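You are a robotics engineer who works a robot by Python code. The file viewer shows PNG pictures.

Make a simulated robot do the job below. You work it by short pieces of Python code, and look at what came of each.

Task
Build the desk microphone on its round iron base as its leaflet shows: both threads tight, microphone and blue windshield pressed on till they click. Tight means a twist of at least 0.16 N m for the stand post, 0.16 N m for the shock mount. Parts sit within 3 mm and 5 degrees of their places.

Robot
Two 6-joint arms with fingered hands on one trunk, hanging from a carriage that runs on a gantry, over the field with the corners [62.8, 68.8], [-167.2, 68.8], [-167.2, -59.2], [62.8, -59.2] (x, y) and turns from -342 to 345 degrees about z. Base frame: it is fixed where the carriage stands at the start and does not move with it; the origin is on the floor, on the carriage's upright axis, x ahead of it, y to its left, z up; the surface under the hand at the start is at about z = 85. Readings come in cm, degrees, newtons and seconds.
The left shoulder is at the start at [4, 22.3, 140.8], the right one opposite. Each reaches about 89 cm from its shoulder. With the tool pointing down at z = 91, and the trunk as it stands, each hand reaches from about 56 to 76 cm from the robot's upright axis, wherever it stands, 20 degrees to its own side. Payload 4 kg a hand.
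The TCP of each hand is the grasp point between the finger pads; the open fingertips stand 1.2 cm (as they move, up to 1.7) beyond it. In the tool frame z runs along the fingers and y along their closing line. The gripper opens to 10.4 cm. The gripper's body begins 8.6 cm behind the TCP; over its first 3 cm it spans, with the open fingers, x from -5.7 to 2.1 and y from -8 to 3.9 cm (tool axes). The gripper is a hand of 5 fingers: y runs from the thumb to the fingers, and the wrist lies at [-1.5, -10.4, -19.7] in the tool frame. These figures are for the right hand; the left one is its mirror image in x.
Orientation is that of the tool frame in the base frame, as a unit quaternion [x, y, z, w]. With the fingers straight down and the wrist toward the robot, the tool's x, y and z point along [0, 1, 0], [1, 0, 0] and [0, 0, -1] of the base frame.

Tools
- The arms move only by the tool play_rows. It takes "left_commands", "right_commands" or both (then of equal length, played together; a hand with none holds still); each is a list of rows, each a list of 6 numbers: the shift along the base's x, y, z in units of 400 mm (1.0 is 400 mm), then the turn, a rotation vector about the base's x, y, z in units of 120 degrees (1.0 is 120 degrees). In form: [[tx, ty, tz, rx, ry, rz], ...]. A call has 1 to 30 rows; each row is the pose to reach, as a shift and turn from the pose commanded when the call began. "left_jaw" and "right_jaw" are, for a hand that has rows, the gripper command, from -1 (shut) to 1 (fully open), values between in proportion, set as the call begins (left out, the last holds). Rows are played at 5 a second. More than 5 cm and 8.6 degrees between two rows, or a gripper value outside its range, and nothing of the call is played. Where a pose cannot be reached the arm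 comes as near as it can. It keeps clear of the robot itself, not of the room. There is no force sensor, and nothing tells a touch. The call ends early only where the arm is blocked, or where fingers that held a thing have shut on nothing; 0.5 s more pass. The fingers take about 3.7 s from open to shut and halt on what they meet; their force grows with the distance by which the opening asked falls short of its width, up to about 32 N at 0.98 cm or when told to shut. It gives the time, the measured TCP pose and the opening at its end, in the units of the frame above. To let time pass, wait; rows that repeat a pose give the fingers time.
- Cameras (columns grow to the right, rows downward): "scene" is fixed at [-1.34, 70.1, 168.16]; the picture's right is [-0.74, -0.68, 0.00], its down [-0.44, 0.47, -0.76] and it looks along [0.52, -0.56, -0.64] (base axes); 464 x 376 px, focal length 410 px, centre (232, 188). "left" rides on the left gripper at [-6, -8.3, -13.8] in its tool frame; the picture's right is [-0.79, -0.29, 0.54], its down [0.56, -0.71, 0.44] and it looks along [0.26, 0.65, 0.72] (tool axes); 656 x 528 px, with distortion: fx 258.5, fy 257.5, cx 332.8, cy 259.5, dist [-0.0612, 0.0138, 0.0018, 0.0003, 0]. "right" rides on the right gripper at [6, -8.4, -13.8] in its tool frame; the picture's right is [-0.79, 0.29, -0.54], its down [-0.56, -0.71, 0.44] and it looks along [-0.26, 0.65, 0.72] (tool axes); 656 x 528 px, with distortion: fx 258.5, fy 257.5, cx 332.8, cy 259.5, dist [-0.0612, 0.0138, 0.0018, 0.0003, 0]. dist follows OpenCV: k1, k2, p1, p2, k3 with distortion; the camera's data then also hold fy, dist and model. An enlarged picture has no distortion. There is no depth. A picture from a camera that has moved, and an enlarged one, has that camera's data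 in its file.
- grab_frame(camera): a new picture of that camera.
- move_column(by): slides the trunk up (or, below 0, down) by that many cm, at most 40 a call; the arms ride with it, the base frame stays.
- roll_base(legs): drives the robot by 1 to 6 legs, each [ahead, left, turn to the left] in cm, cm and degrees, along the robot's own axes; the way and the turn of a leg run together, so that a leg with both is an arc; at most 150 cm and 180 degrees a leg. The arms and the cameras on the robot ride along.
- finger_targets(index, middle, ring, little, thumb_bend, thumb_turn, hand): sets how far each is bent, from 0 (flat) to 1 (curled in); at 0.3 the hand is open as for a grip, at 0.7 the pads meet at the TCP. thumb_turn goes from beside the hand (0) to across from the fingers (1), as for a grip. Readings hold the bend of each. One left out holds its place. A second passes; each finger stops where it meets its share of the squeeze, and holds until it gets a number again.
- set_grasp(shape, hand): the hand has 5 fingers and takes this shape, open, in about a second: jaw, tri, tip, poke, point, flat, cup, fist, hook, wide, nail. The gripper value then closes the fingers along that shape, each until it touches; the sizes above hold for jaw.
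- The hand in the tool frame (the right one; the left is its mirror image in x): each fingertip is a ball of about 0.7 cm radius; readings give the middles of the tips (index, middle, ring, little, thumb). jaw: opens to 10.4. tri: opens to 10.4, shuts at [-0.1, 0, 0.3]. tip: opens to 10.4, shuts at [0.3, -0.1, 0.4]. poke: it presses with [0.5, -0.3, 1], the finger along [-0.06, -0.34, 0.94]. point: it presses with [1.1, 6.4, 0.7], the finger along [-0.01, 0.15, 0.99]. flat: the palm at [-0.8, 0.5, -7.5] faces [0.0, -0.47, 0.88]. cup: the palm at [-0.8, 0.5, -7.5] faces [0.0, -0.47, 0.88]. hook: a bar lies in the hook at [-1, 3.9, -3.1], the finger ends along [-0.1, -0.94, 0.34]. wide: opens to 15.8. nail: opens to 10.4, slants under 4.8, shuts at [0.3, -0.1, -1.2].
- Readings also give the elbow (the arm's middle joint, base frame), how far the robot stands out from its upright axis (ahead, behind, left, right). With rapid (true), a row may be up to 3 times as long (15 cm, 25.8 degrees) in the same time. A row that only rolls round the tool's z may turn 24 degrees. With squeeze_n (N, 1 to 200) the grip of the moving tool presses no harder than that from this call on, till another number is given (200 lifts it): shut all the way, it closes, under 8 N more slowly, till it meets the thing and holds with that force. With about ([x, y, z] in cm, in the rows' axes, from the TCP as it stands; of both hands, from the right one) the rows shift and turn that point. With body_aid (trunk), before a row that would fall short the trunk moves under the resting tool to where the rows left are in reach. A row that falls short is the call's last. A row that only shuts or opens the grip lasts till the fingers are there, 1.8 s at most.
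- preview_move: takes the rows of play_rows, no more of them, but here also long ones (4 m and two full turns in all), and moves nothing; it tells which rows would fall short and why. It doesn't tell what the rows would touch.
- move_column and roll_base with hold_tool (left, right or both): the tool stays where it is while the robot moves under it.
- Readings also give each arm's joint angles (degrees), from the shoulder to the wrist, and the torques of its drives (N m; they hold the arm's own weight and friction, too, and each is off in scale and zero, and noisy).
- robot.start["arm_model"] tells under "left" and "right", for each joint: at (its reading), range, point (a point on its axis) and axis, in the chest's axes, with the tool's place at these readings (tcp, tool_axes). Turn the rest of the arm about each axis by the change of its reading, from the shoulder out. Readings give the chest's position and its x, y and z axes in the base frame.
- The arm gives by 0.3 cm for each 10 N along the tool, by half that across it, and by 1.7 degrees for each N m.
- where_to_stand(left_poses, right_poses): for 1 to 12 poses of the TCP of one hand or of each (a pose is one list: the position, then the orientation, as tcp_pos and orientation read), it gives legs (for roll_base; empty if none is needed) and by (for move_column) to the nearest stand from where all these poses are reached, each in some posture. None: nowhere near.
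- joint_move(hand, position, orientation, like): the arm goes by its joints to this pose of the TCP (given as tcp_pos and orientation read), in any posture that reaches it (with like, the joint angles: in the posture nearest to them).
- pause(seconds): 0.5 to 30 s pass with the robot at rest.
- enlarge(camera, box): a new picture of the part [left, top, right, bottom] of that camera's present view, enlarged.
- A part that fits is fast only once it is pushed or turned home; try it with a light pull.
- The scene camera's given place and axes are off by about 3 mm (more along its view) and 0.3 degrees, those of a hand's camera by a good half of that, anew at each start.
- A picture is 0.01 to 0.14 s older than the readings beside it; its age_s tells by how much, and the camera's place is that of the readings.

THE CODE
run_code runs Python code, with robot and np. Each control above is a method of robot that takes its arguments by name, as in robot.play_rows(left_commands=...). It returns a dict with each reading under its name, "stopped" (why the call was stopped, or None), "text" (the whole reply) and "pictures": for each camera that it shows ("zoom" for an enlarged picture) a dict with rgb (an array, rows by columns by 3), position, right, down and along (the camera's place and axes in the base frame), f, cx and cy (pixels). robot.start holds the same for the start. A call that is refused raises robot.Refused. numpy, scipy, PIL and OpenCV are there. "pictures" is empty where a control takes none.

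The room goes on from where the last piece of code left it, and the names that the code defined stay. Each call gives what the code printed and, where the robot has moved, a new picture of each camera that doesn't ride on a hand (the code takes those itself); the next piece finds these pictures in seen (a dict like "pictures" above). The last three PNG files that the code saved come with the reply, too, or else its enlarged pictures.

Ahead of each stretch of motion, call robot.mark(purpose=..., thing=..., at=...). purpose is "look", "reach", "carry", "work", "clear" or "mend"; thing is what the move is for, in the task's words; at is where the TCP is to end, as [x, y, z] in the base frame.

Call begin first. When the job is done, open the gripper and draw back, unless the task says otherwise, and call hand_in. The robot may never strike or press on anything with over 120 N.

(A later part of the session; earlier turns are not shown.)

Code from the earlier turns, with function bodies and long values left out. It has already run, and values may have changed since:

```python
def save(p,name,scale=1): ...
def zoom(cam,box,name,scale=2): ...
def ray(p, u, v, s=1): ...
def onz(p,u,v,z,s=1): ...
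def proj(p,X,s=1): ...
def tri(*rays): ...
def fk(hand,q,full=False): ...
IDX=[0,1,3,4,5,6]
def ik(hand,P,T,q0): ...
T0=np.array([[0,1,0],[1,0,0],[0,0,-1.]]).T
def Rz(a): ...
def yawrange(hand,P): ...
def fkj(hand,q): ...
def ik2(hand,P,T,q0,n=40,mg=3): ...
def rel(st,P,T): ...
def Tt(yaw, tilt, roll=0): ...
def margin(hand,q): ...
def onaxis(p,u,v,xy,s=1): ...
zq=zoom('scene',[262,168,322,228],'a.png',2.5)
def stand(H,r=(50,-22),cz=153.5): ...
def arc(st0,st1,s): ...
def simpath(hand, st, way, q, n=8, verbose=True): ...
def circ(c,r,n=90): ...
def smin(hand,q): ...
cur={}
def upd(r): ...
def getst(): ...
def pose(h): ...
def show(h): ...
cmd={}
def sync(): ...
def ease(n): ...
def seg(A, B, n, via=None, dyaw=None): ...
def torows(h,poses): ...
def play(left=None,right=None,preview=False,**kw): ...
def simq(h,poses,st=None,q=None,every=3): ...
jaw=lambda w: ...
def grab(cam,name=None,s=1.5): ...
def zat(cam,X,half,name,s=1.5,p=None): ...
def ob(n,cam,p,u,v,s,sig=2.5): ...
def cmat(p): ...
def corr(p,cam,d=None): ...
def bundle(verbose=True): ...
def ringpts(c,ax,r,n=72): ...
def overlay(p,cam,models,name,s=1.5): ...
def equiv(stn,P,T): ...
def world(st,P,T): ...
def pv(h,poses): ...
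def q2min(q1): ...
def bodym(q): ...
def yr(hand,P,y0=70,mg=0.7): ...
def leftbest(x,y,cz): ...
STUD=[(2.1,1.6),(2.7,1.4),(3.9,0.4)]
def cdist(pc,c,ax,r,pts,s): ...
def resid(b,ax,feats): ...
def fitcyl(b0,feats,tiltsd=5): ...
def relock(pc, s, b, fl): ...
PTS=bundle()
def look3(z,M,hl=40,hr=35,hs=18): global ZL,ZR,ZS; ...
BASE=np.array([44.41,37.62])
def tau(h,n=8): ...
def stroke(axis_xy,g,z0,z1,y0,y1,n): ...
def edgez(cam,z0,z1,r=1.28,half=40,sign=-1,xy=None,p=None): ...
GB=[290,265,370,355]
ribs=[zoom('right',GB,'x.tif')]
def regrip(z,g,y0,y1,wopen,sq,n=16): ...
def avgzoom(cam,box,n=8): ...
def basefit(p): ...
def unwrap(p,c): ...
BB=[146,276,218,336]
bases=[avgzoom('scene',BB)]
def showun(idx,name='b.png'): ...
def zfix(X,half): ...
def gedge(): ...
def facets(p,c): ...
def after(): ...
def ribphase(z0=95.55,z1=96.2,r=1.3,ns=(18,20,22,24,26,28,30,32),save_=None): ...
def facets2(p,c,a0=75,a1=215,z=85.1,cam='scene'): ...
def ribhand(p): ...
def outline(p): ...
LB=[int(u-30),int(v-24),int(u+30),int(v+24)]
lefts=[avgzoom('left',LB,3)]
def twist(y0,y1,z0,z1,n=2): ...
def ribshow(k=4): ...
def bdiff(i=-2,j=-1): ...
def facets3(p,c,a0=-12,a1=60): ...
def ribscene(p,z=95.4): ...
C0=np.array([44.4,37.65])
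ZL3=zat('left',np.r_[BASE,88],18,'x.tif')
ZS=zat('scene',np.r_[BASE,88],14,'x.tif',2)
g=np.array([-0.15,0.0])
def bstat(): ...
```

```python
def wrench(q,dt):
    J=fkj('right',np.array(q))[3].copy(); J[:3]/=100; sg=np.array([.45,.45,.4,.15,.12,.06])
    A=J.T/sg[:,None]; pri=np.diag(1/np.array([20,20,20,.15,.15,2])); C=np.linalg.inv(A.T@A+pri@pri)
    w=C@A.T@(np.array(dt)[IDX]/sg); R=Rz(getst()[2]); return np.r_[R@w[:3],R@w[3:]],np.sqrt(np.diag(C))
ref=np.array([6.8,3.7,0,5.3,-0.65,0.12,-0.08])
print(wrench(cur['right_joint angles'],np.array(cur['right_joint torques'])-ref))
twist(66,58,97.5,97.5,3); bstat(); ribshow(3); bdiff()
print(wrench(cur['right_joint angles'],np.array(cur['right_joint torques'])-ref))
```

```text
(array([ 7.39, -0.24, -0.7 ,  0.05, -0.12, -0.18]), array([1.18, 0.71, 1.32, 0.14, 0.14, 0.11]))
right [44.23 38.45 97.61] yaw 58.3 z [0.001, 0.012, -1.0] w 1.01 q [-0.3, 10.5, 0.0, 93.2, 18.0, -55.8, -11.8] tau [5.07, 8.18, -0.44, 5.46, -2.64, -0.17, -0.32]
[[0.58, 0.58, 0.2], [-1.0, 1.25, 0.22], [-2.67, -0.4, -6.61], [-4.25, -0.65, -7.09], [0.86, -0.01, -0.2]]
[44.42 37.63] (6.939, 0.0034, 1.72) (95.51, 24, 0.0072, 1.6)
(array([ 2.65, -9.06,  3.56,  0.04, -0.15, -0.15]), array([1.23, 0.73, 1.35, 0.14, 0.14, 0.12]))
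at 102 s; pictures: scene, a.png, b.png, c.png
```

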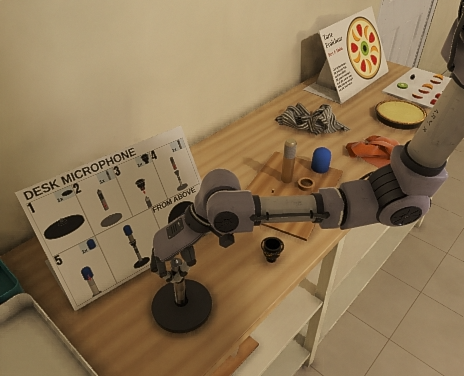

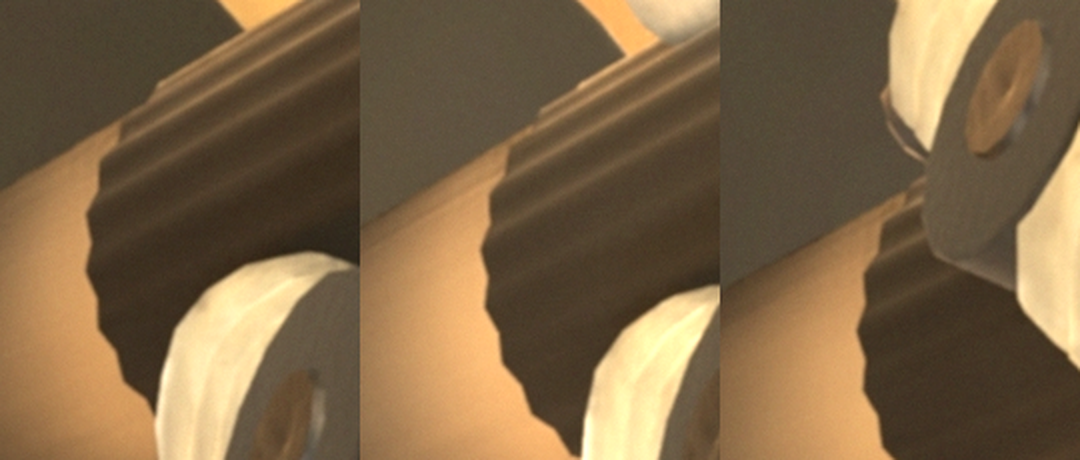

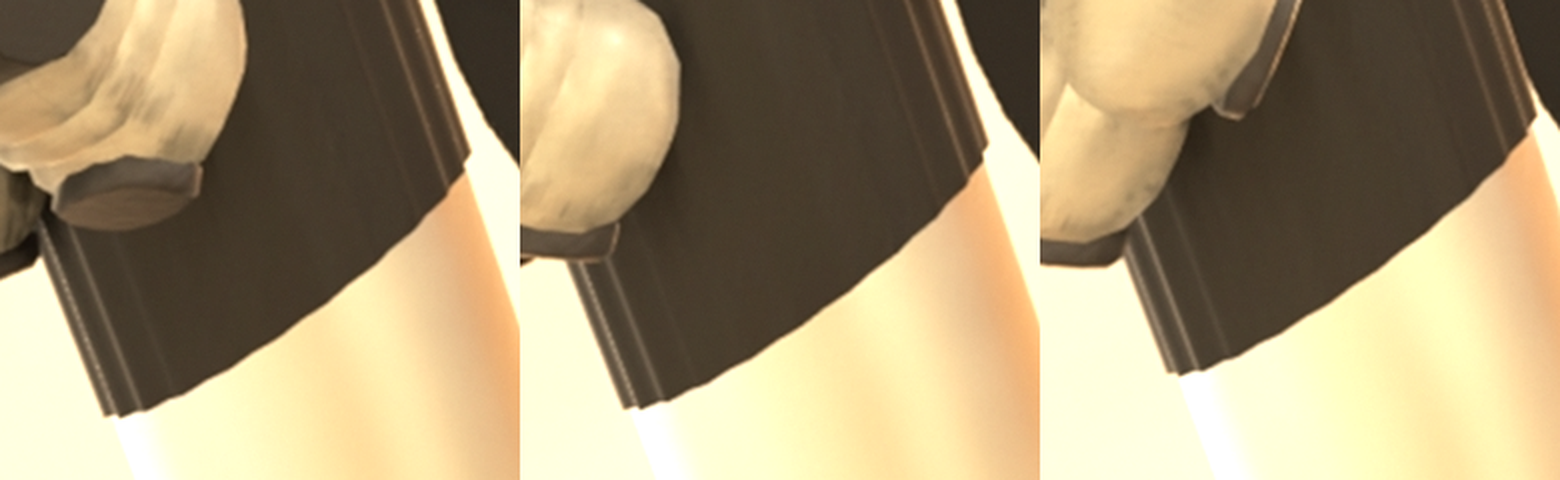

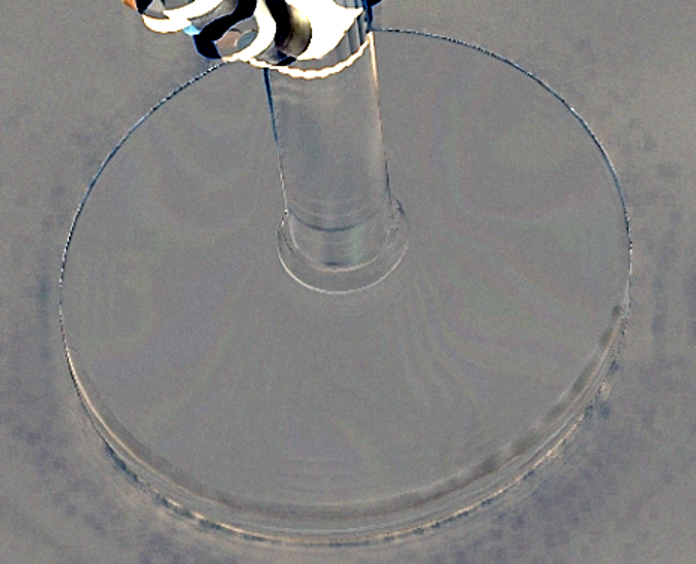

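```python
zoom('right',[240,230,400,380],'a.png',1)
robot.mark(purpose='mend',thing='stand post',at=[43.85,38.45,97.6])
Pc,Tc=cmd['right']
play(right=[(np.array([43.9,38.35,97.6]),Tc),(np.array([43.85,38.45,97.6]),Tc),(np.array([43.85,38.45,97.6]),Tc)],right_jaw=jaw(5))
show('right');print(cur['right_fingertips']); bstat()
zoom('right',[240,230,400,380],'b.png',1); bdiff(-3,-1)
```

```text
right [43.93 38.63 97.5 ] yaw 58.1 z [-0.003, 0.005, -1.0] w 5.12 q [0.2, 9.4, 0.0, 92.8, 16.6, -56.5, -11.7] tau [8.24, 3.09, -0.75, 6.8, -0.59, 0.53, 0.0]
[[0.75, 3.22, 0.32], [-1.01, 3.19, 0.38], [-2.65, -0.77, -5.55], [-4.14, -0.91, -6.23], [0.0, -3.49, 0.33]]
[44.31 37.57] (6.913, 0.0025, -2.66) (95.278, 24, 0.007, 5.98)
at 103 s; pictures: scene, a.png, b.png, c.png
```

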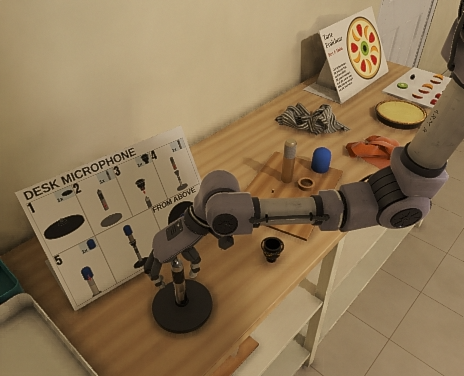

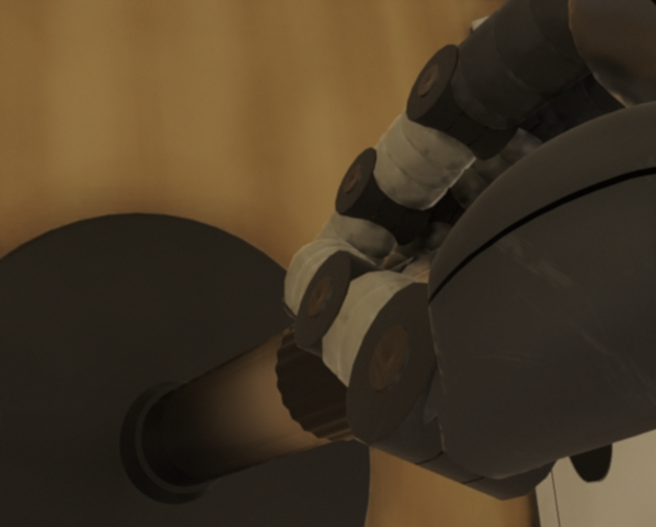

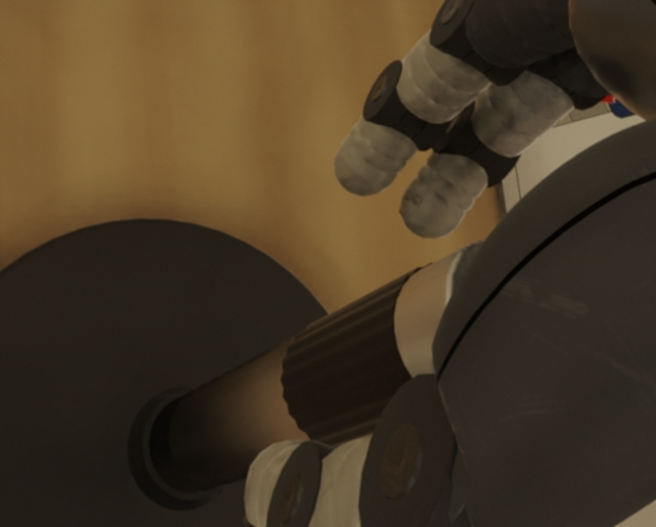

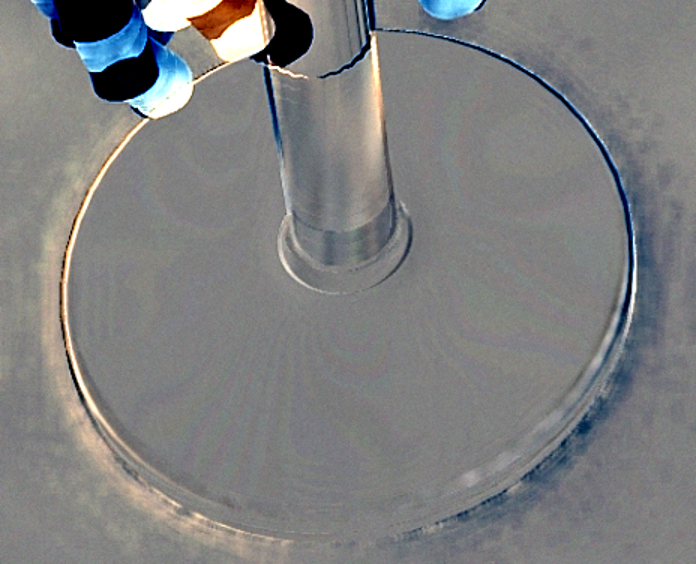

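```python
BASE=np.array([44.32,37.55]); MT=np.array([37.9,12.43])
for yw in (60,90,110,130):
    print('yaw',yw); T=Rz(yw)@T0
    rp=seg(cmd['right'],(np.r_[MT,95],T),16,via=[[44,38.5,112],[43,36,110],[38,12.5,104]])
    q=simq('right',rp,every=8); q=simq('right',seg(rp[-1],(np.r_[MT,89.3],T),3),q=q,every=8)
```

```text
yaw 60
0 [ -0.  10.   0.  97.  16. -60. -10.] e 0.00 s 9.5
8 [-25.  37.   0. 122.  28. -55.   9.] e 0.01 s 6.7
15 [-44.  42.   0. 106.  34. -22.   1.] e 0.00 s 4.8
0 [-41.  39.   0. 103.  38. -23.  -6.] e 0.00 s 4.7
2 [-35.  34.   0.  95.  45. -23. -19.] e 0.00 s 4.3
yaw 90
0 [ -0.  10.   0.  97.  17. -60. -11.] e 0.00 s 9.5
8 [-24.  45.   0. 120.  47. -51. -10.] e 0.00 s 6.5
15 [-39.  53.   0. 103.  82. -31. -57.] e 0.00 s 4.0
0 [-36.  50.   0.  99.  82. -34. -60.] e 0.00 s 4.4
2 [-29.  42.   0.  90.  82. -39. -69.] e 0.00 s 4.9
yaw 110
0 [ -0.  11.   0.  97.  18. -60. -12.] e 0.00 s 9.5
8 [-22.  49.   0. 118.  59. -53. -25.] e 0.00 s 6.3
15 [-31.  53.   0.  97.  92. -48. -80.] e 0.00 s 6.0
0 [-29.  49.   0.  94.  90. -51. -82.] e 0.00 s 6.3
2 [-22.  42.   0.  84.  86. -55. -89.] e 0.00 s 6.6
yaw 130
0 [ -0.  11.   0.  97.  19. -60. -13.] e 0.00 s 9.5
8 [-18.  50.   0. 115.  69. -58. -40.] e 0.00 s 6.4
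15 [-23.  50.   0.  92.  89. -67. -96.] e 0.00 s 7.3
0 [-21.  46.   0.  89.  87. -69. -98.] e 0.00 s 7.5
2 [ -15.   40.    0.   79.   82.  -71. -105.] e 0.00 s 7.3
at 103 s; pictures: none, as the robot has not moved
```

```python
T=Rz(130)@T0
rp=seg(cmd['right'],(np.r_[MT,94.5],T),18,via=[[44,38.5,113],[43,37,110],[38,12.5,104]])
print([ (p.round(1).tolist()) for p,_ in rp[:6]])
print([world(getst(),p,T0)[0].round().tolist() for p in fkj('right',q)[2][3:]])
robot.mark(purpose='reach',thing='shock mount',at=[37.9,12.4,89.3])
play(right=rp,right_jaw=jaw(8.5))
show('right');print(cur['right_fingertips'],getst())
MOUNT=[(0,1.33),(2.6,2.25),(5.15,2.96),(5.7,2.25),(5.7,1.86)]
zr9=zat('right',np.r_[MT,89],55,'x.tif'); overlay(zr9,'right',[(np.r_[MT,85.02],[0,0,1],MOUNT)],'a.png')
POST=[(0,1.25),(7.56,1.3),(11.6,1.25),(13.0,1.2),(14.05,0.3)]
zl6=zat('left',np.r_[BASE,100],40,'x.tif'); overlay(zl6,'left',[(np.r_[BASE,87.72],[0,0,1],POST)],'b.png')
zs8=zat('scene',np.r_[BASE,96],45,'x.tif'); overlay(zs8,'scene',[(np.r_[BASE,87.72],[0,0,1],POST)],'c.png',2)
```

```text
[[43.9, 38.4, 99.4], [43.9, 38.4, 101.4], [43.8, 38.2, 103.4], [43.7, 37.9, 105.2], [43.5, 37.2, 106.6], [43.2, 36.1, 107.6]]
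[[22.0, -6.0, 127.0], [29.0, -2.0, 121.0], [46.0, 5.0, 109.0], [44.0, 8.0, 105.0]]
right [37.94 12.64 94.24] yaw 130.2 z [-0.001, 0.002, -1.0] w 8.43 q [-21.7, 48.0, 0.0, 90.9, 87.7, -68.3, -96.6] tau [2.15, 11.55, -0.81, 3.72, -0.06, -0.1, -0.01]
[[0.96, 5.0, 0.32], [-0.91, 4.89, 0.44], [-2.65, -0.77, -5.55], [-4.14, -0.91, -6.23], [0.0, -5.08, 0.28]] [-11.45  23.58  47.95 153.36]
at 107 s; pictures: scene, a.png, b.png, c.png
```

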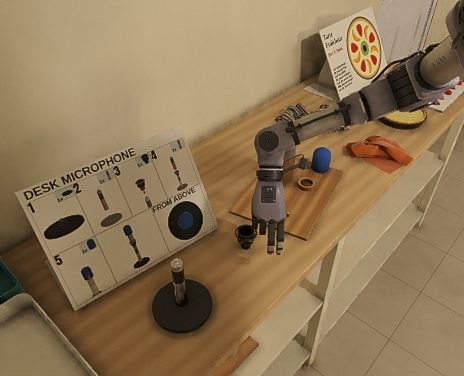

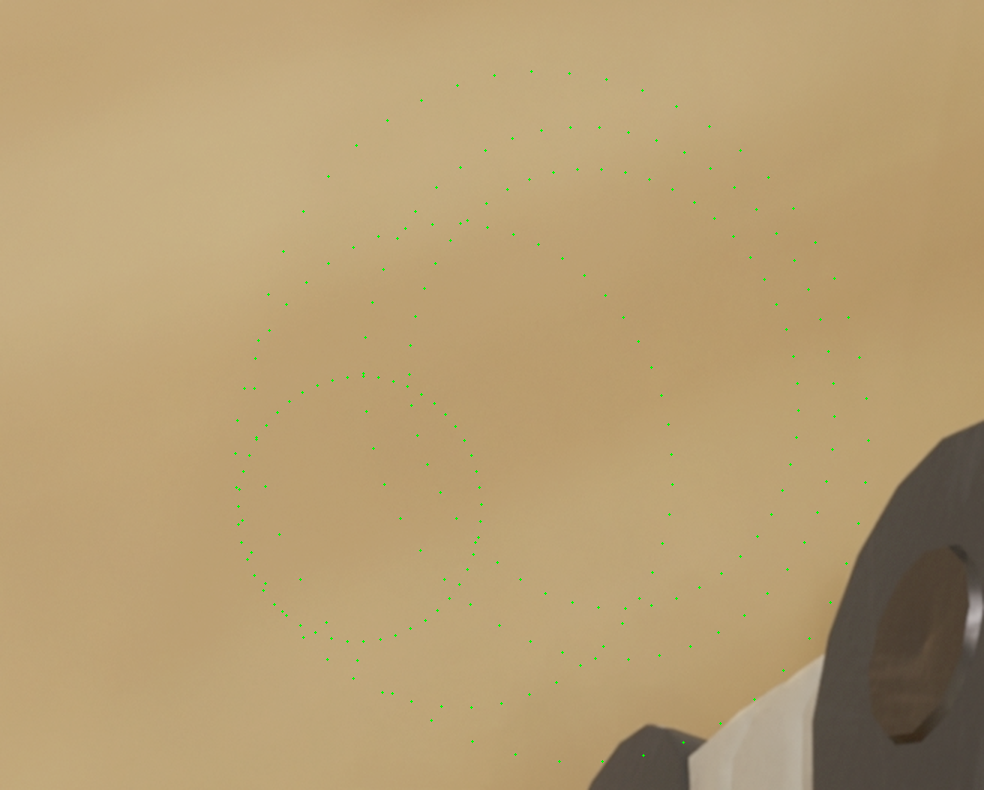

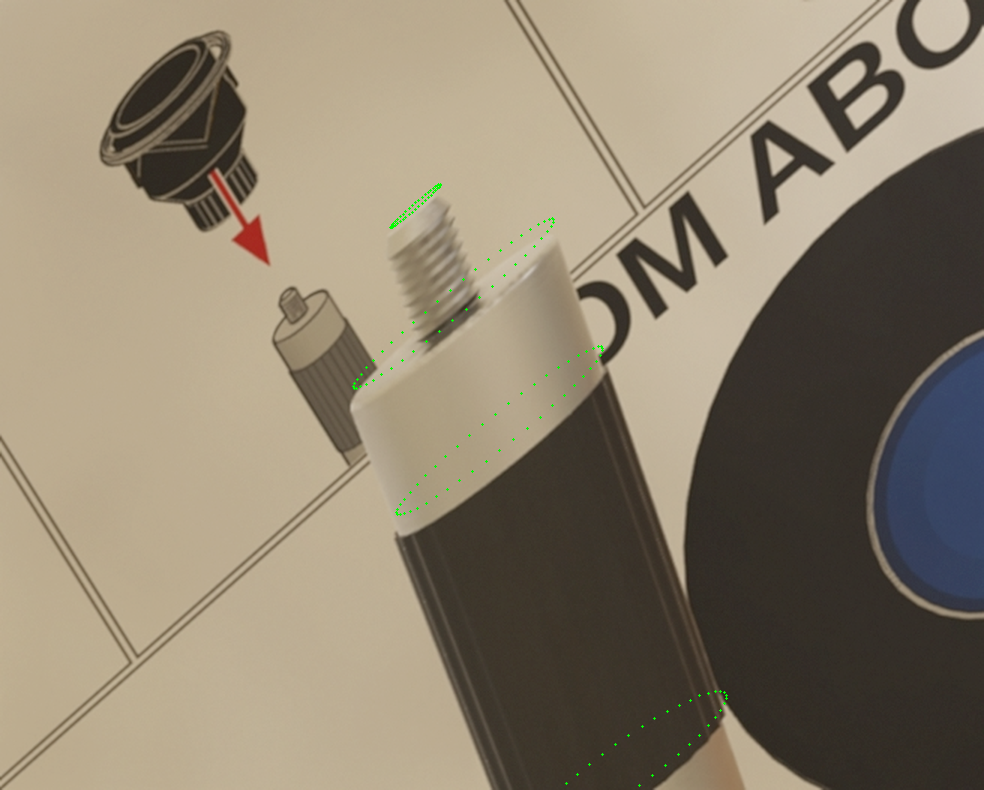

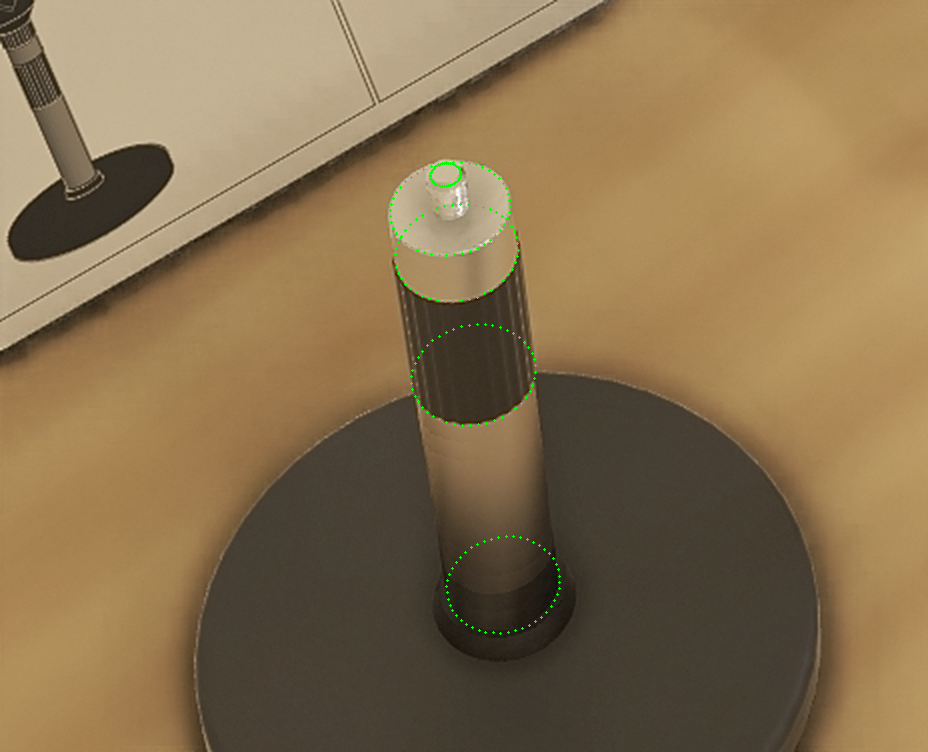

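```python
R4=grab('right','a.png')
zs9=zoom('scene',[224,218,268,256],'b.png',2.5)
```

```text
at 107 s; pictures: a.png, b.png
```

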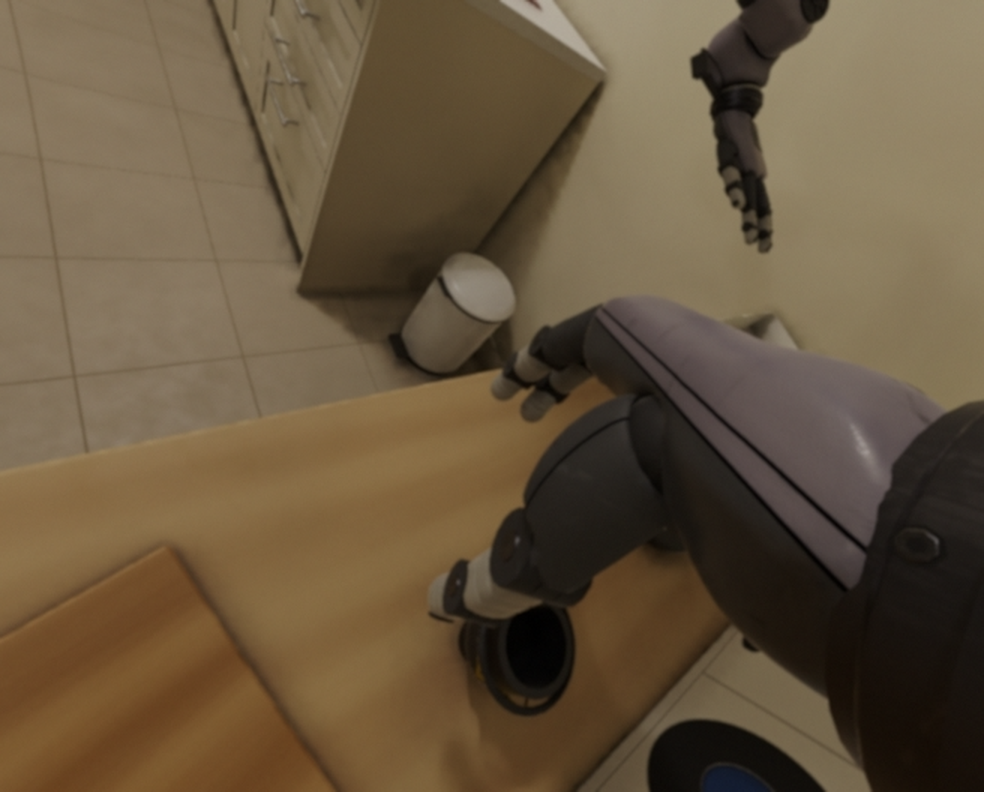

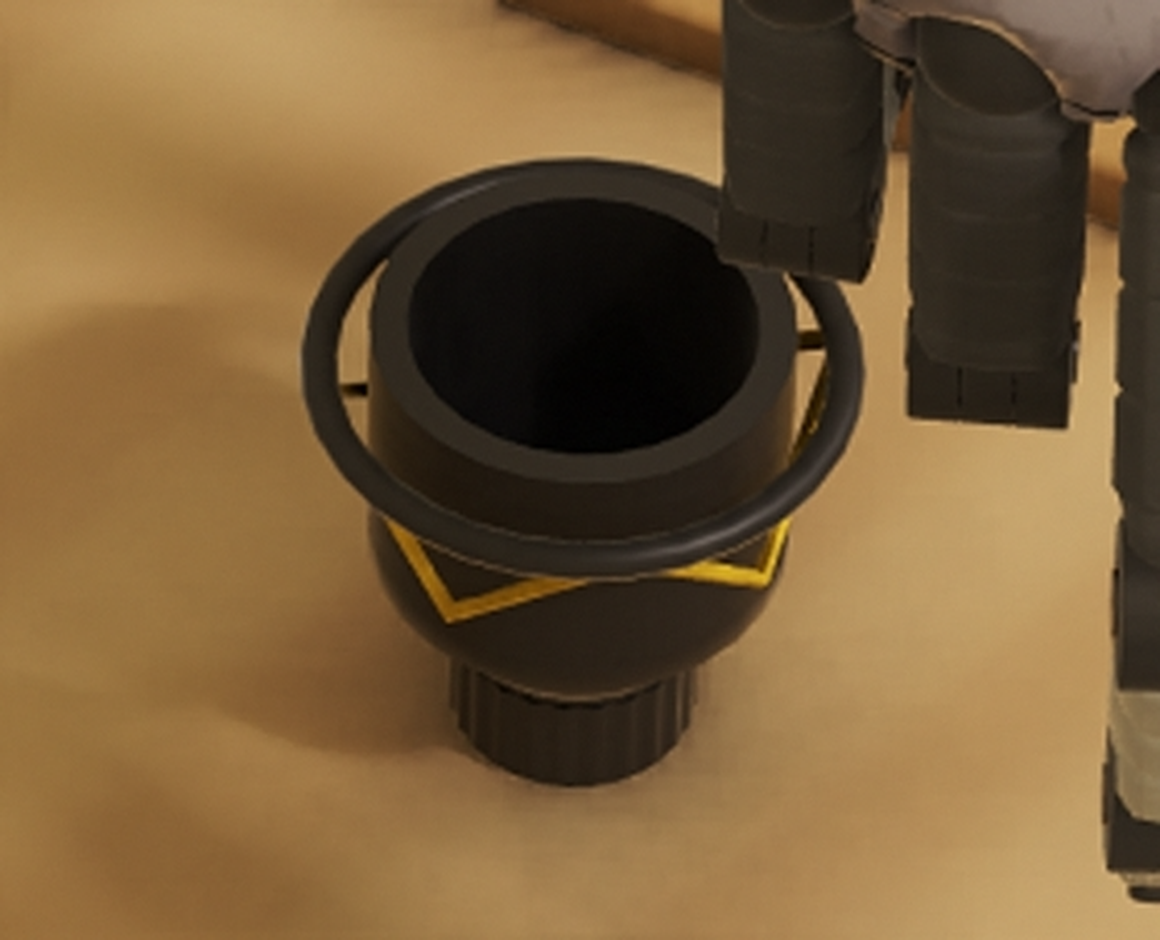

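```python
MT=onz(corr(zs9,'scene'),584,325,90.72,2.5)[:2]; print(MT)
off=pose('right')[0]-cmd['right'][0]; print(off)
robot.mark(purpose='reach',thing='shock mount',at=[float(MT[0]),float(MT[1]),89.3])
Gm=np.array([-0.05,0,0])
rp=seg(cmd['right'],(np.r_[MT,93.6]-T@Gm-[0.04,0.15,-0.1],T),6)
play(right=rp)
show('right')
zr9=zat('right',np.r_[MT,89],60,'x.tif'); overlay(zr9,'right',[(np.r_[MT,85.02],[0,0,1],MOUNT)],'a.png')
```

```text
[45.71 13.56]
[ 0.04  0.21 -0.26]
right [45.75 13.49 93.65] yaw 130.1 z [-0.002, -0.001, -1.0] w 8.43 q [-2.9, 43.3, 0.0, 69.9, 83.3, -80.1, -105.6] tau [5.32, 12.95, -0.76, 4.0, -0.13, -0.14, -0.03]
at 109 s; pictures: scene, a.png
```

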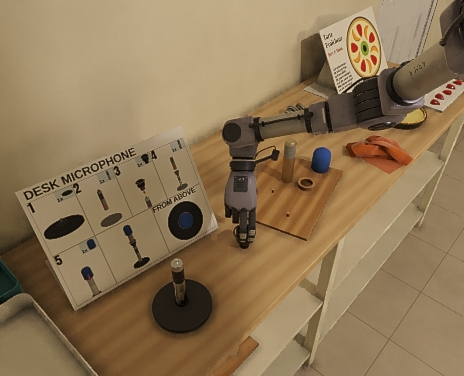

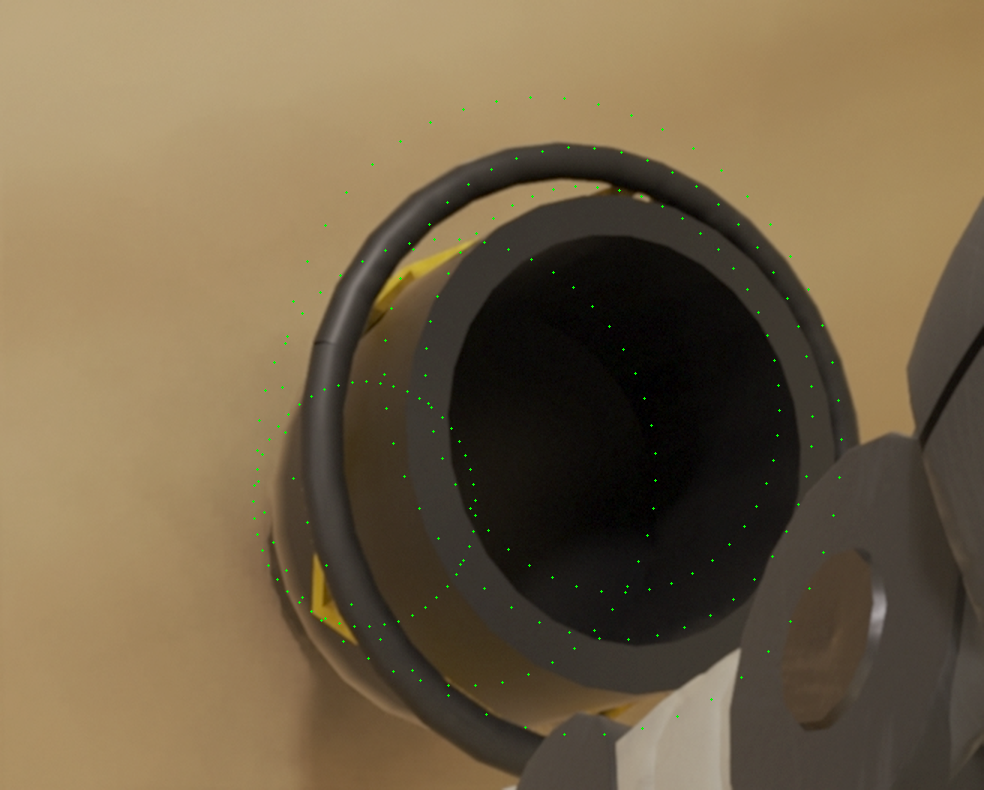

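```python
cr=corr(zr9,'right')
b,ax=fitcyl(np.r_[MT,85],[(cr,1.5,'c',5.7,1.86,[(449,415),(483,297),(610,235),(760,325),(799,460),(745,598),(640,646),(490,567)]),(cr,1.5,'c',5.7,2.25,[(407,410),(640,694),(540,206)])],0.05)
zs9b=zoom('scene',[224,218,268,256],'x.tif',2.5); overlay(zs9b,'scene',[(np.r_[MT,85.02],[0,0,1],MOUNT),(np.r_[b[:2],85.02],[0,0,1],MOUNT)],'b.png',2.5)
zr9b=zat('right',np.r_[MT,89],60,'x.tif'); overlay(zr9b,'right',[(b,[0,0,1],MOUNT)],'a.png')
```

```text
fit [46.21 13.6  84.94  0.   -0.  ] sd [0.01 0.04 0.06 0.05 0.05] rms px 1.5
at 109 s; pictures: b.png, a.png
```

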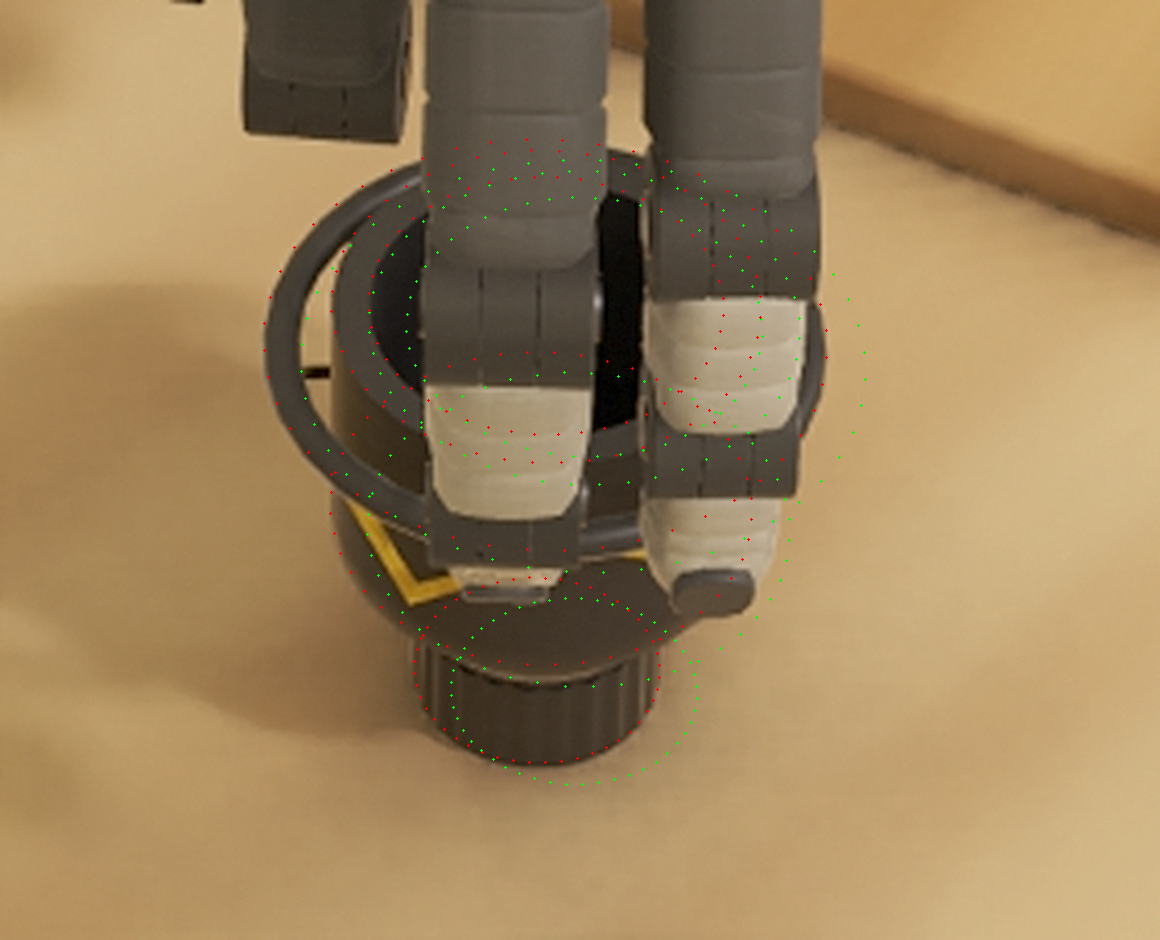

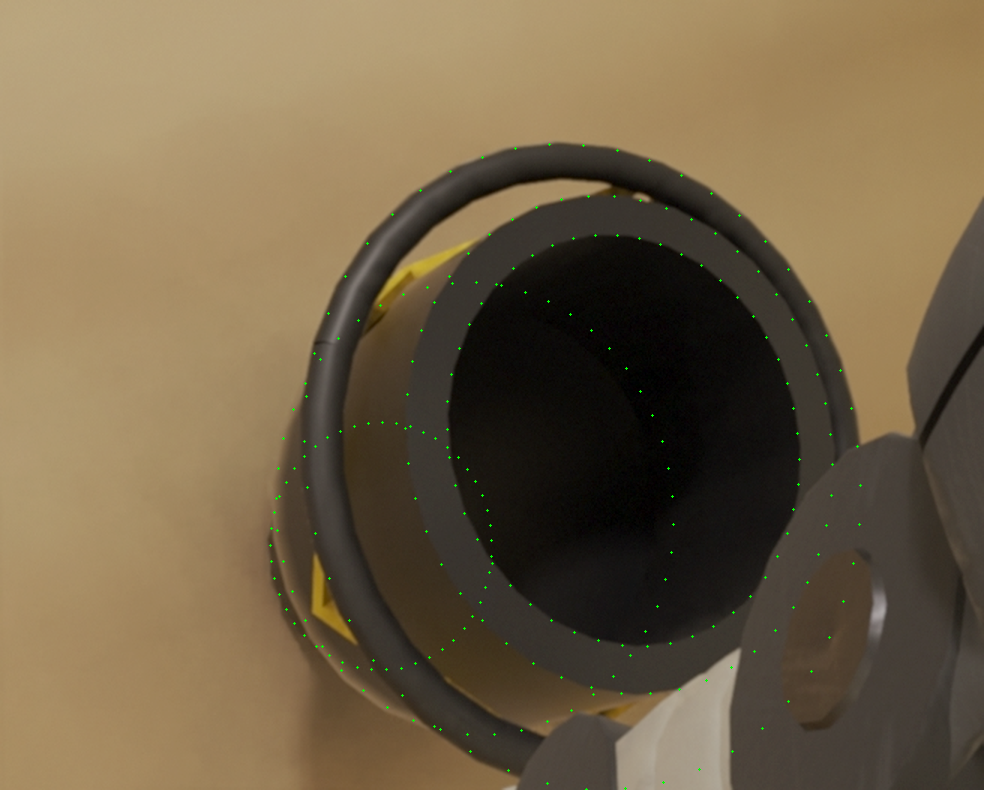

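```python
for h in (2.5,2.7,2.9,3.1): print(h,cdist(cr,b+[0,0,h],[0,0,1],1.86,[(530,320),(600,355),(640,410)],1.5))
MT=b[:2].copy(); Pc=cmd['right'][0]; Pm=pose('right')[0]
tgt=np.r_[MT,89.3]-T@Gm
robot.mark(purpose='reach',thing='shock mount',at=tgt.tolist())
play(right=seg(cmd['right'],(Pc+tgt-Pm,T),5,via=[Pc+np.r_[(tgt-Pm)[:2],-1.5]]))
show('right')
zr9b=zat('right',np.r_[MT,89],75,'x.tif'); overlay(zr9b,'right',[(b,[0,0,1],MOUNT)],'a.png')
```

```text
2.5 [13.04 24.51 26.29]
2.7 [ 5.63 15.28 16.56]
2.9 [-1.65  5.98  6.71]
3.1 [-8.8  -3.45 -3.28]
right [46.01 13.54 89.31] yaw 130.1 z [-0.001, 0.002, -1.0] w 8.43 q [6.0, 37.4, 0.0, 53.5, 77.0, -80.7, -115.6] tau [7.0, 11.78, -0.48, 3.91, -0.14, -0.31, -0.02]
at 110 s; pictures: scene, a.png
```

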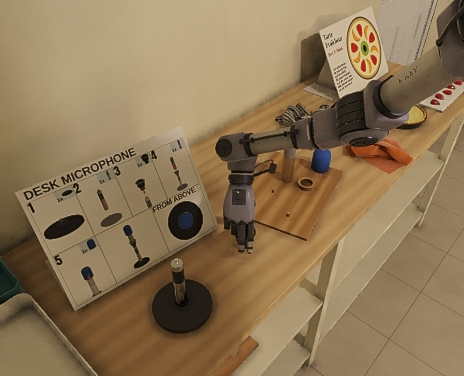

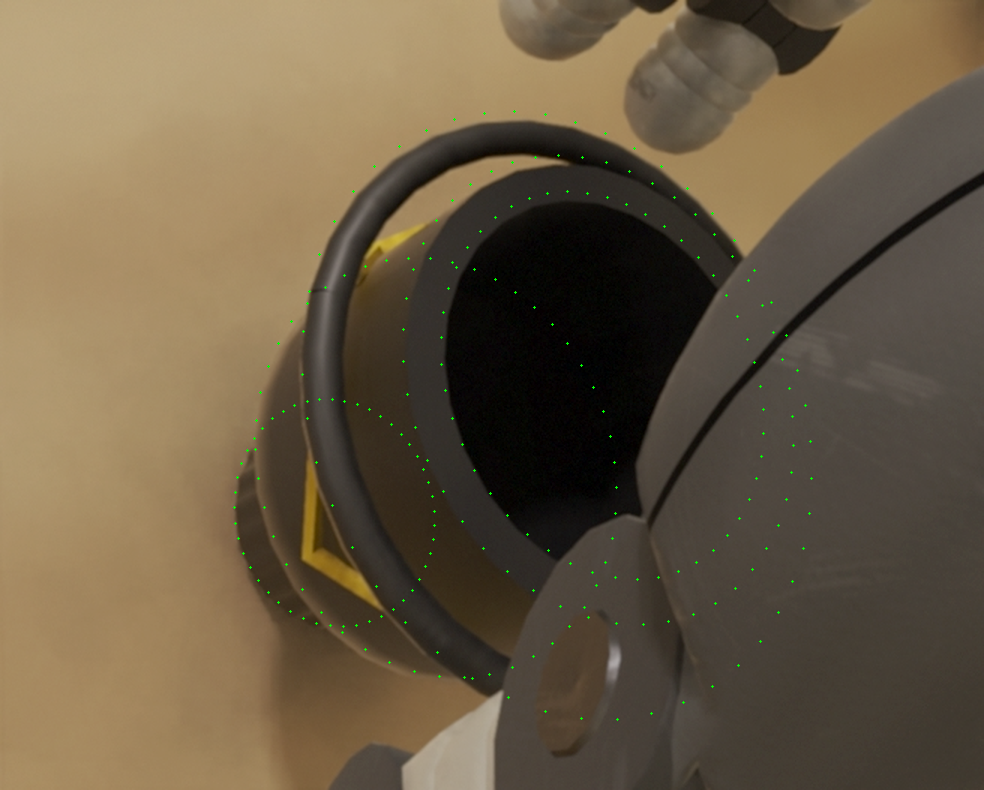

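```python
Pc=cmd['right'][0]+[0.15,0.02,0]
play(right=[(Pc,T)]*2,right_jaw=-1,squeeze_n=16)
show('right');print(cur['right_fingertips'],cur['right_bend'])
zr10=zat('right',np.r_[MT,89],85,'x.tif'); overlay(zr10,'right',[(b,[0,0,1],MOUNT)],'a.png')
zl7=zat('left',np.r_[MT,89],50,'x.tif'); overlay(zl7,'left',[(np.r_[MT,85.02],[0,0,1],MOUNT)],'b.png')
```

```text
right [46.1  13.57 89.33] yaw 130.1 z [0.0, 0.0, -1.0] w 6.56 q [6.4, 37.3, 0.0, 53.0, 76.8, -80.8, -115.8] tau [6.85, 12.19, -0.43, 3.73, 0.01, -0.37, -0.06]
[[0.87, 3.75, 0.44], [-1.05, 3.89, 0.42], [-2.65, -0.77, -5.55], [-4.14, -0.91, -6.23], [-0.06, -4.14, 0.31]] [0.46, 0.44, 0.95, 0.96, 0.44, 0.99]
at 112 s; pictures: scene, a.png, b.png
```

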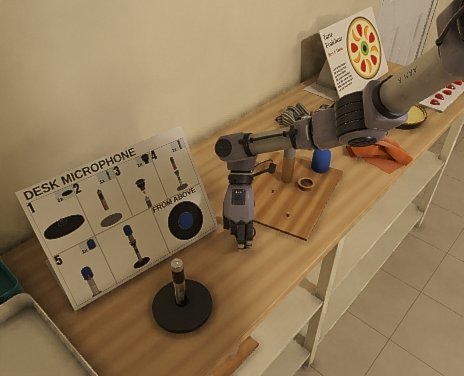

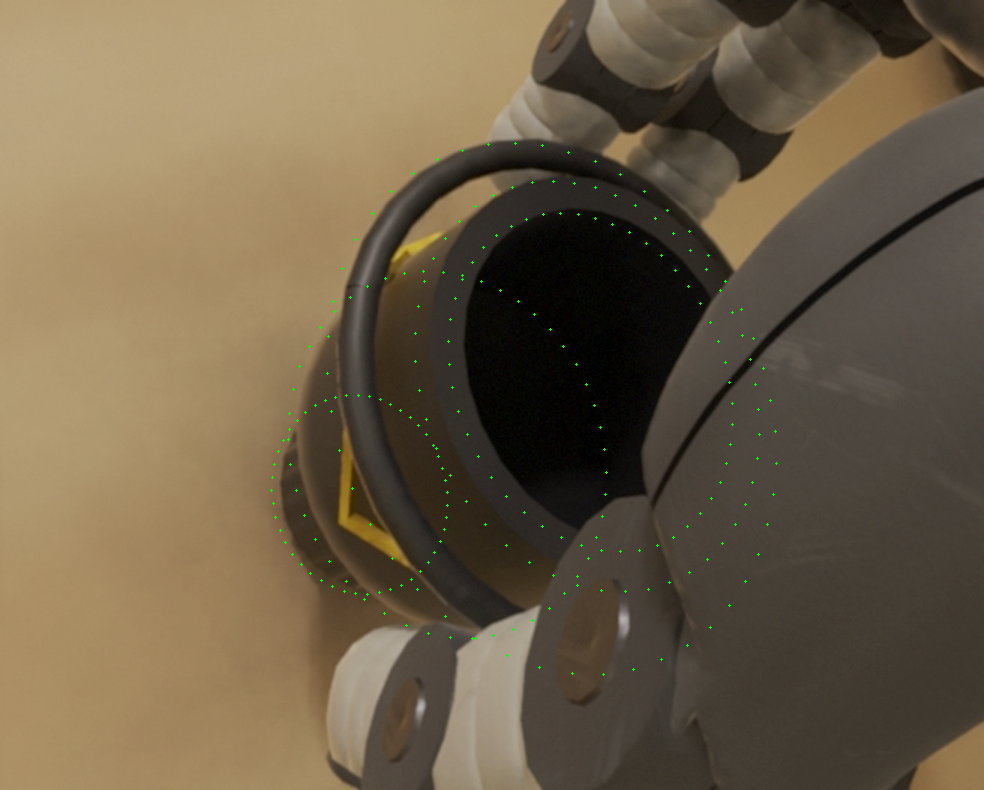

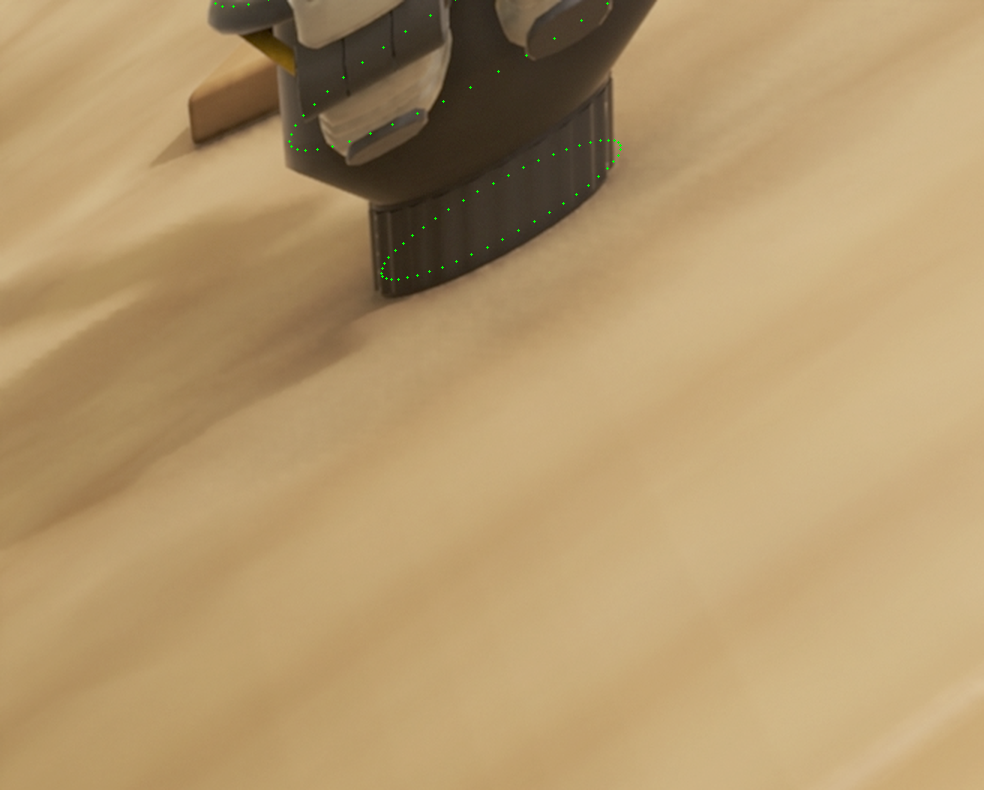

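```python
robot.mark(purpose='carry',thing='shock mount',at=[44.3,37.55,107])
upd(robot.move_column(by=6.6)); sync()
show('right');print(cur['right_fingertips'],getst())
zr11=zat('right',np.r_[MT,95.6],85,'x.tif'); overlay(zr11,'right',[(b+[0,0,6.6],[0,0,1],MOUNT)],'a.png')
zl7=zat('left',np.r_[MT,94],50,'x.tif'); overlay(zl7,'left',[(np.r_[MT,91.62],[0,0,1],MOUNT)],'b.png')
```

```text
right [46.09 13.62 95.78] yaw 130.1 z [-0.002, -0.001, -1.0] w 4.33 q [6.7, 37.2, 0.0, 52.5, 76.7, -80.8, -116.0] tau [6.84, 12.64, -0.45, 4.58, 0.04, -0.49, -0.02]
[[0.82, 2.64, 0.27], [-1.02, 2.7, 0.33], [-2.67, -0.73, -6.22], [-4.21, -0.89, -6.71], [-0.14, -3.13, 0.2]] [-11.4   23.61  47.95 159.94]
at 113 s; pictures: scene, a.png, b.png
```

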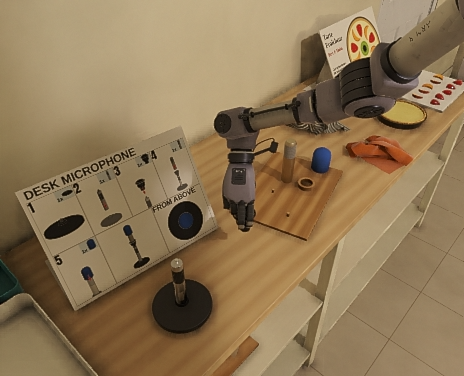

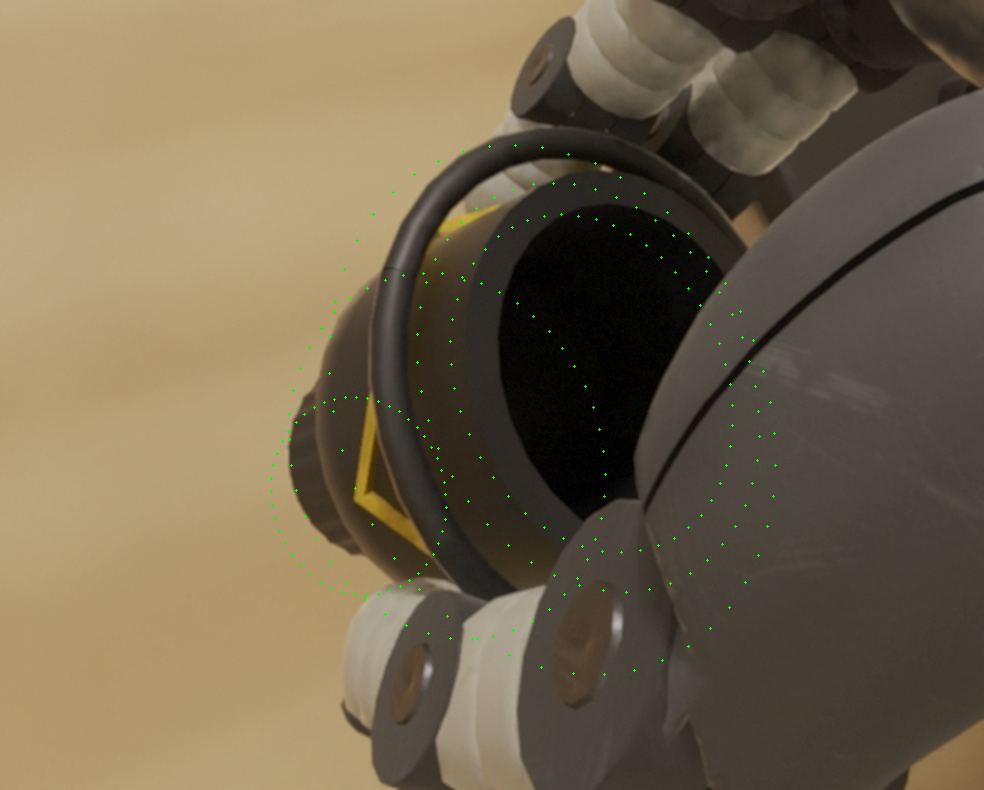

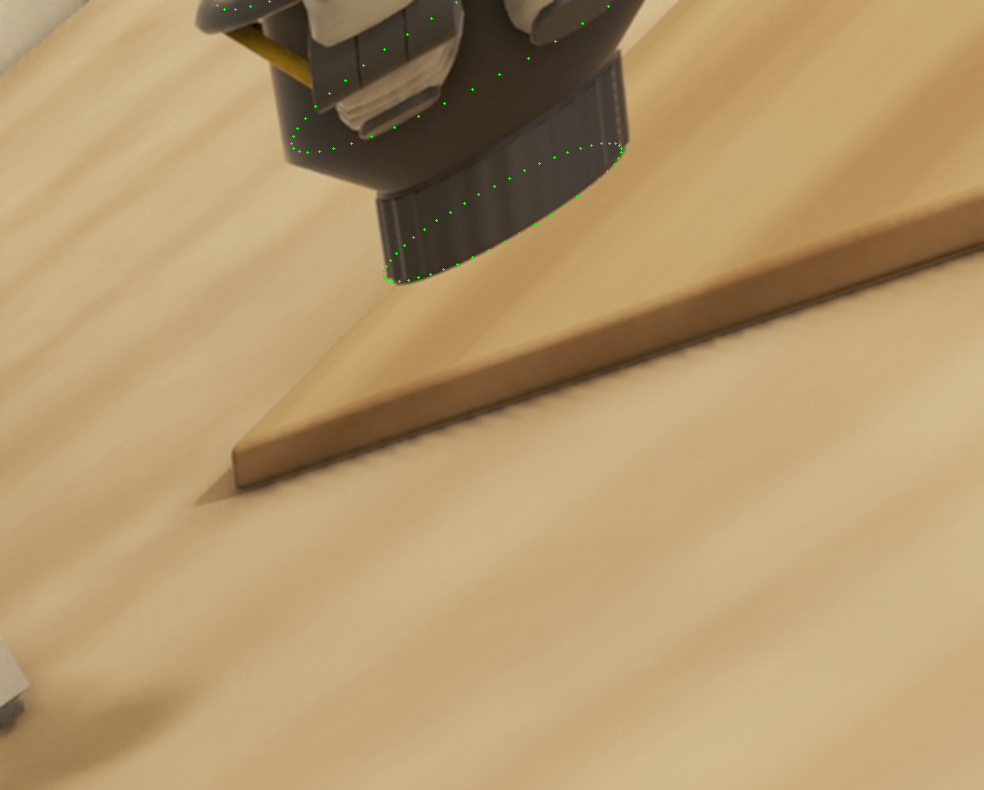

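```python
cr=corr(zr11,'right')
FRm=lambda cr:[(cr,1.5,'c',5.7,1.86,[(498,335),(512,260),(560,212),(610,204),(670,226),(720,272),(510,415),(545,480),(583,518)]),
 (cr,1.5,'c',5.7,2.25,[(465,335),(500,220),(600,170)]),(cr,1.5,'c',5.15,2.96,[(371,365),(388,265),(470,152),(560,127),(670,165),(400,495),(455,580)]),
 (cr,1.5,'c',0,1.33,[(289,450),(310,515),(345,550),(305,398)]),(cr,1.5,'c',2.6,2.25,[(316,410),(335,325),(345,505)])]
bm,axm=fitcyl(b+[0,0,6.7],FRm(cr),10)
cl=corr(zl7,'left'); print(proj(cl,PTS['c4'],1.5)); dd=np.array([233,450])-proj(cl,PTS['c4'],1.5)[0]; cl['cx']+=-8/1.5; cl['cy']+=14/1.5
FLm=[(cl,1.5,'c',0,1.33,[(385,280),(400,285),(480,256),(560,209),(628,140)]),(cl,1.5,'s',1,1.33,[(376,200),(621,52),(384,270),(628,130)]),(cl,1.5,'s',3,2.25,[(286,155),(272,65)])]
bm,axm=fitcyl(b+[0,0,6.7],FRm(cr)+FLm,10)
P,Tm=pose('right'); Gf=Tm.T@(bm-P); Af=Tm.T@axm; print(Gf,Af.round(3).tolist())
```

```text
fit [45.85 13.88 91.85  4.64  0.38] sd [0.03 0.05 0.07 0.31 0.27] rms px 2.3
[[231.41 444.44]]
fit [45.8  13.83 91.87  5.22  0.67] sd [0.02 0.02 0.02 0.29 0.28] rms px 2.9
[0.08 0.34 3.91] [-0.075, -0.049, -0.996]
at 113 s; pictures: none, as the robot has not moved
```

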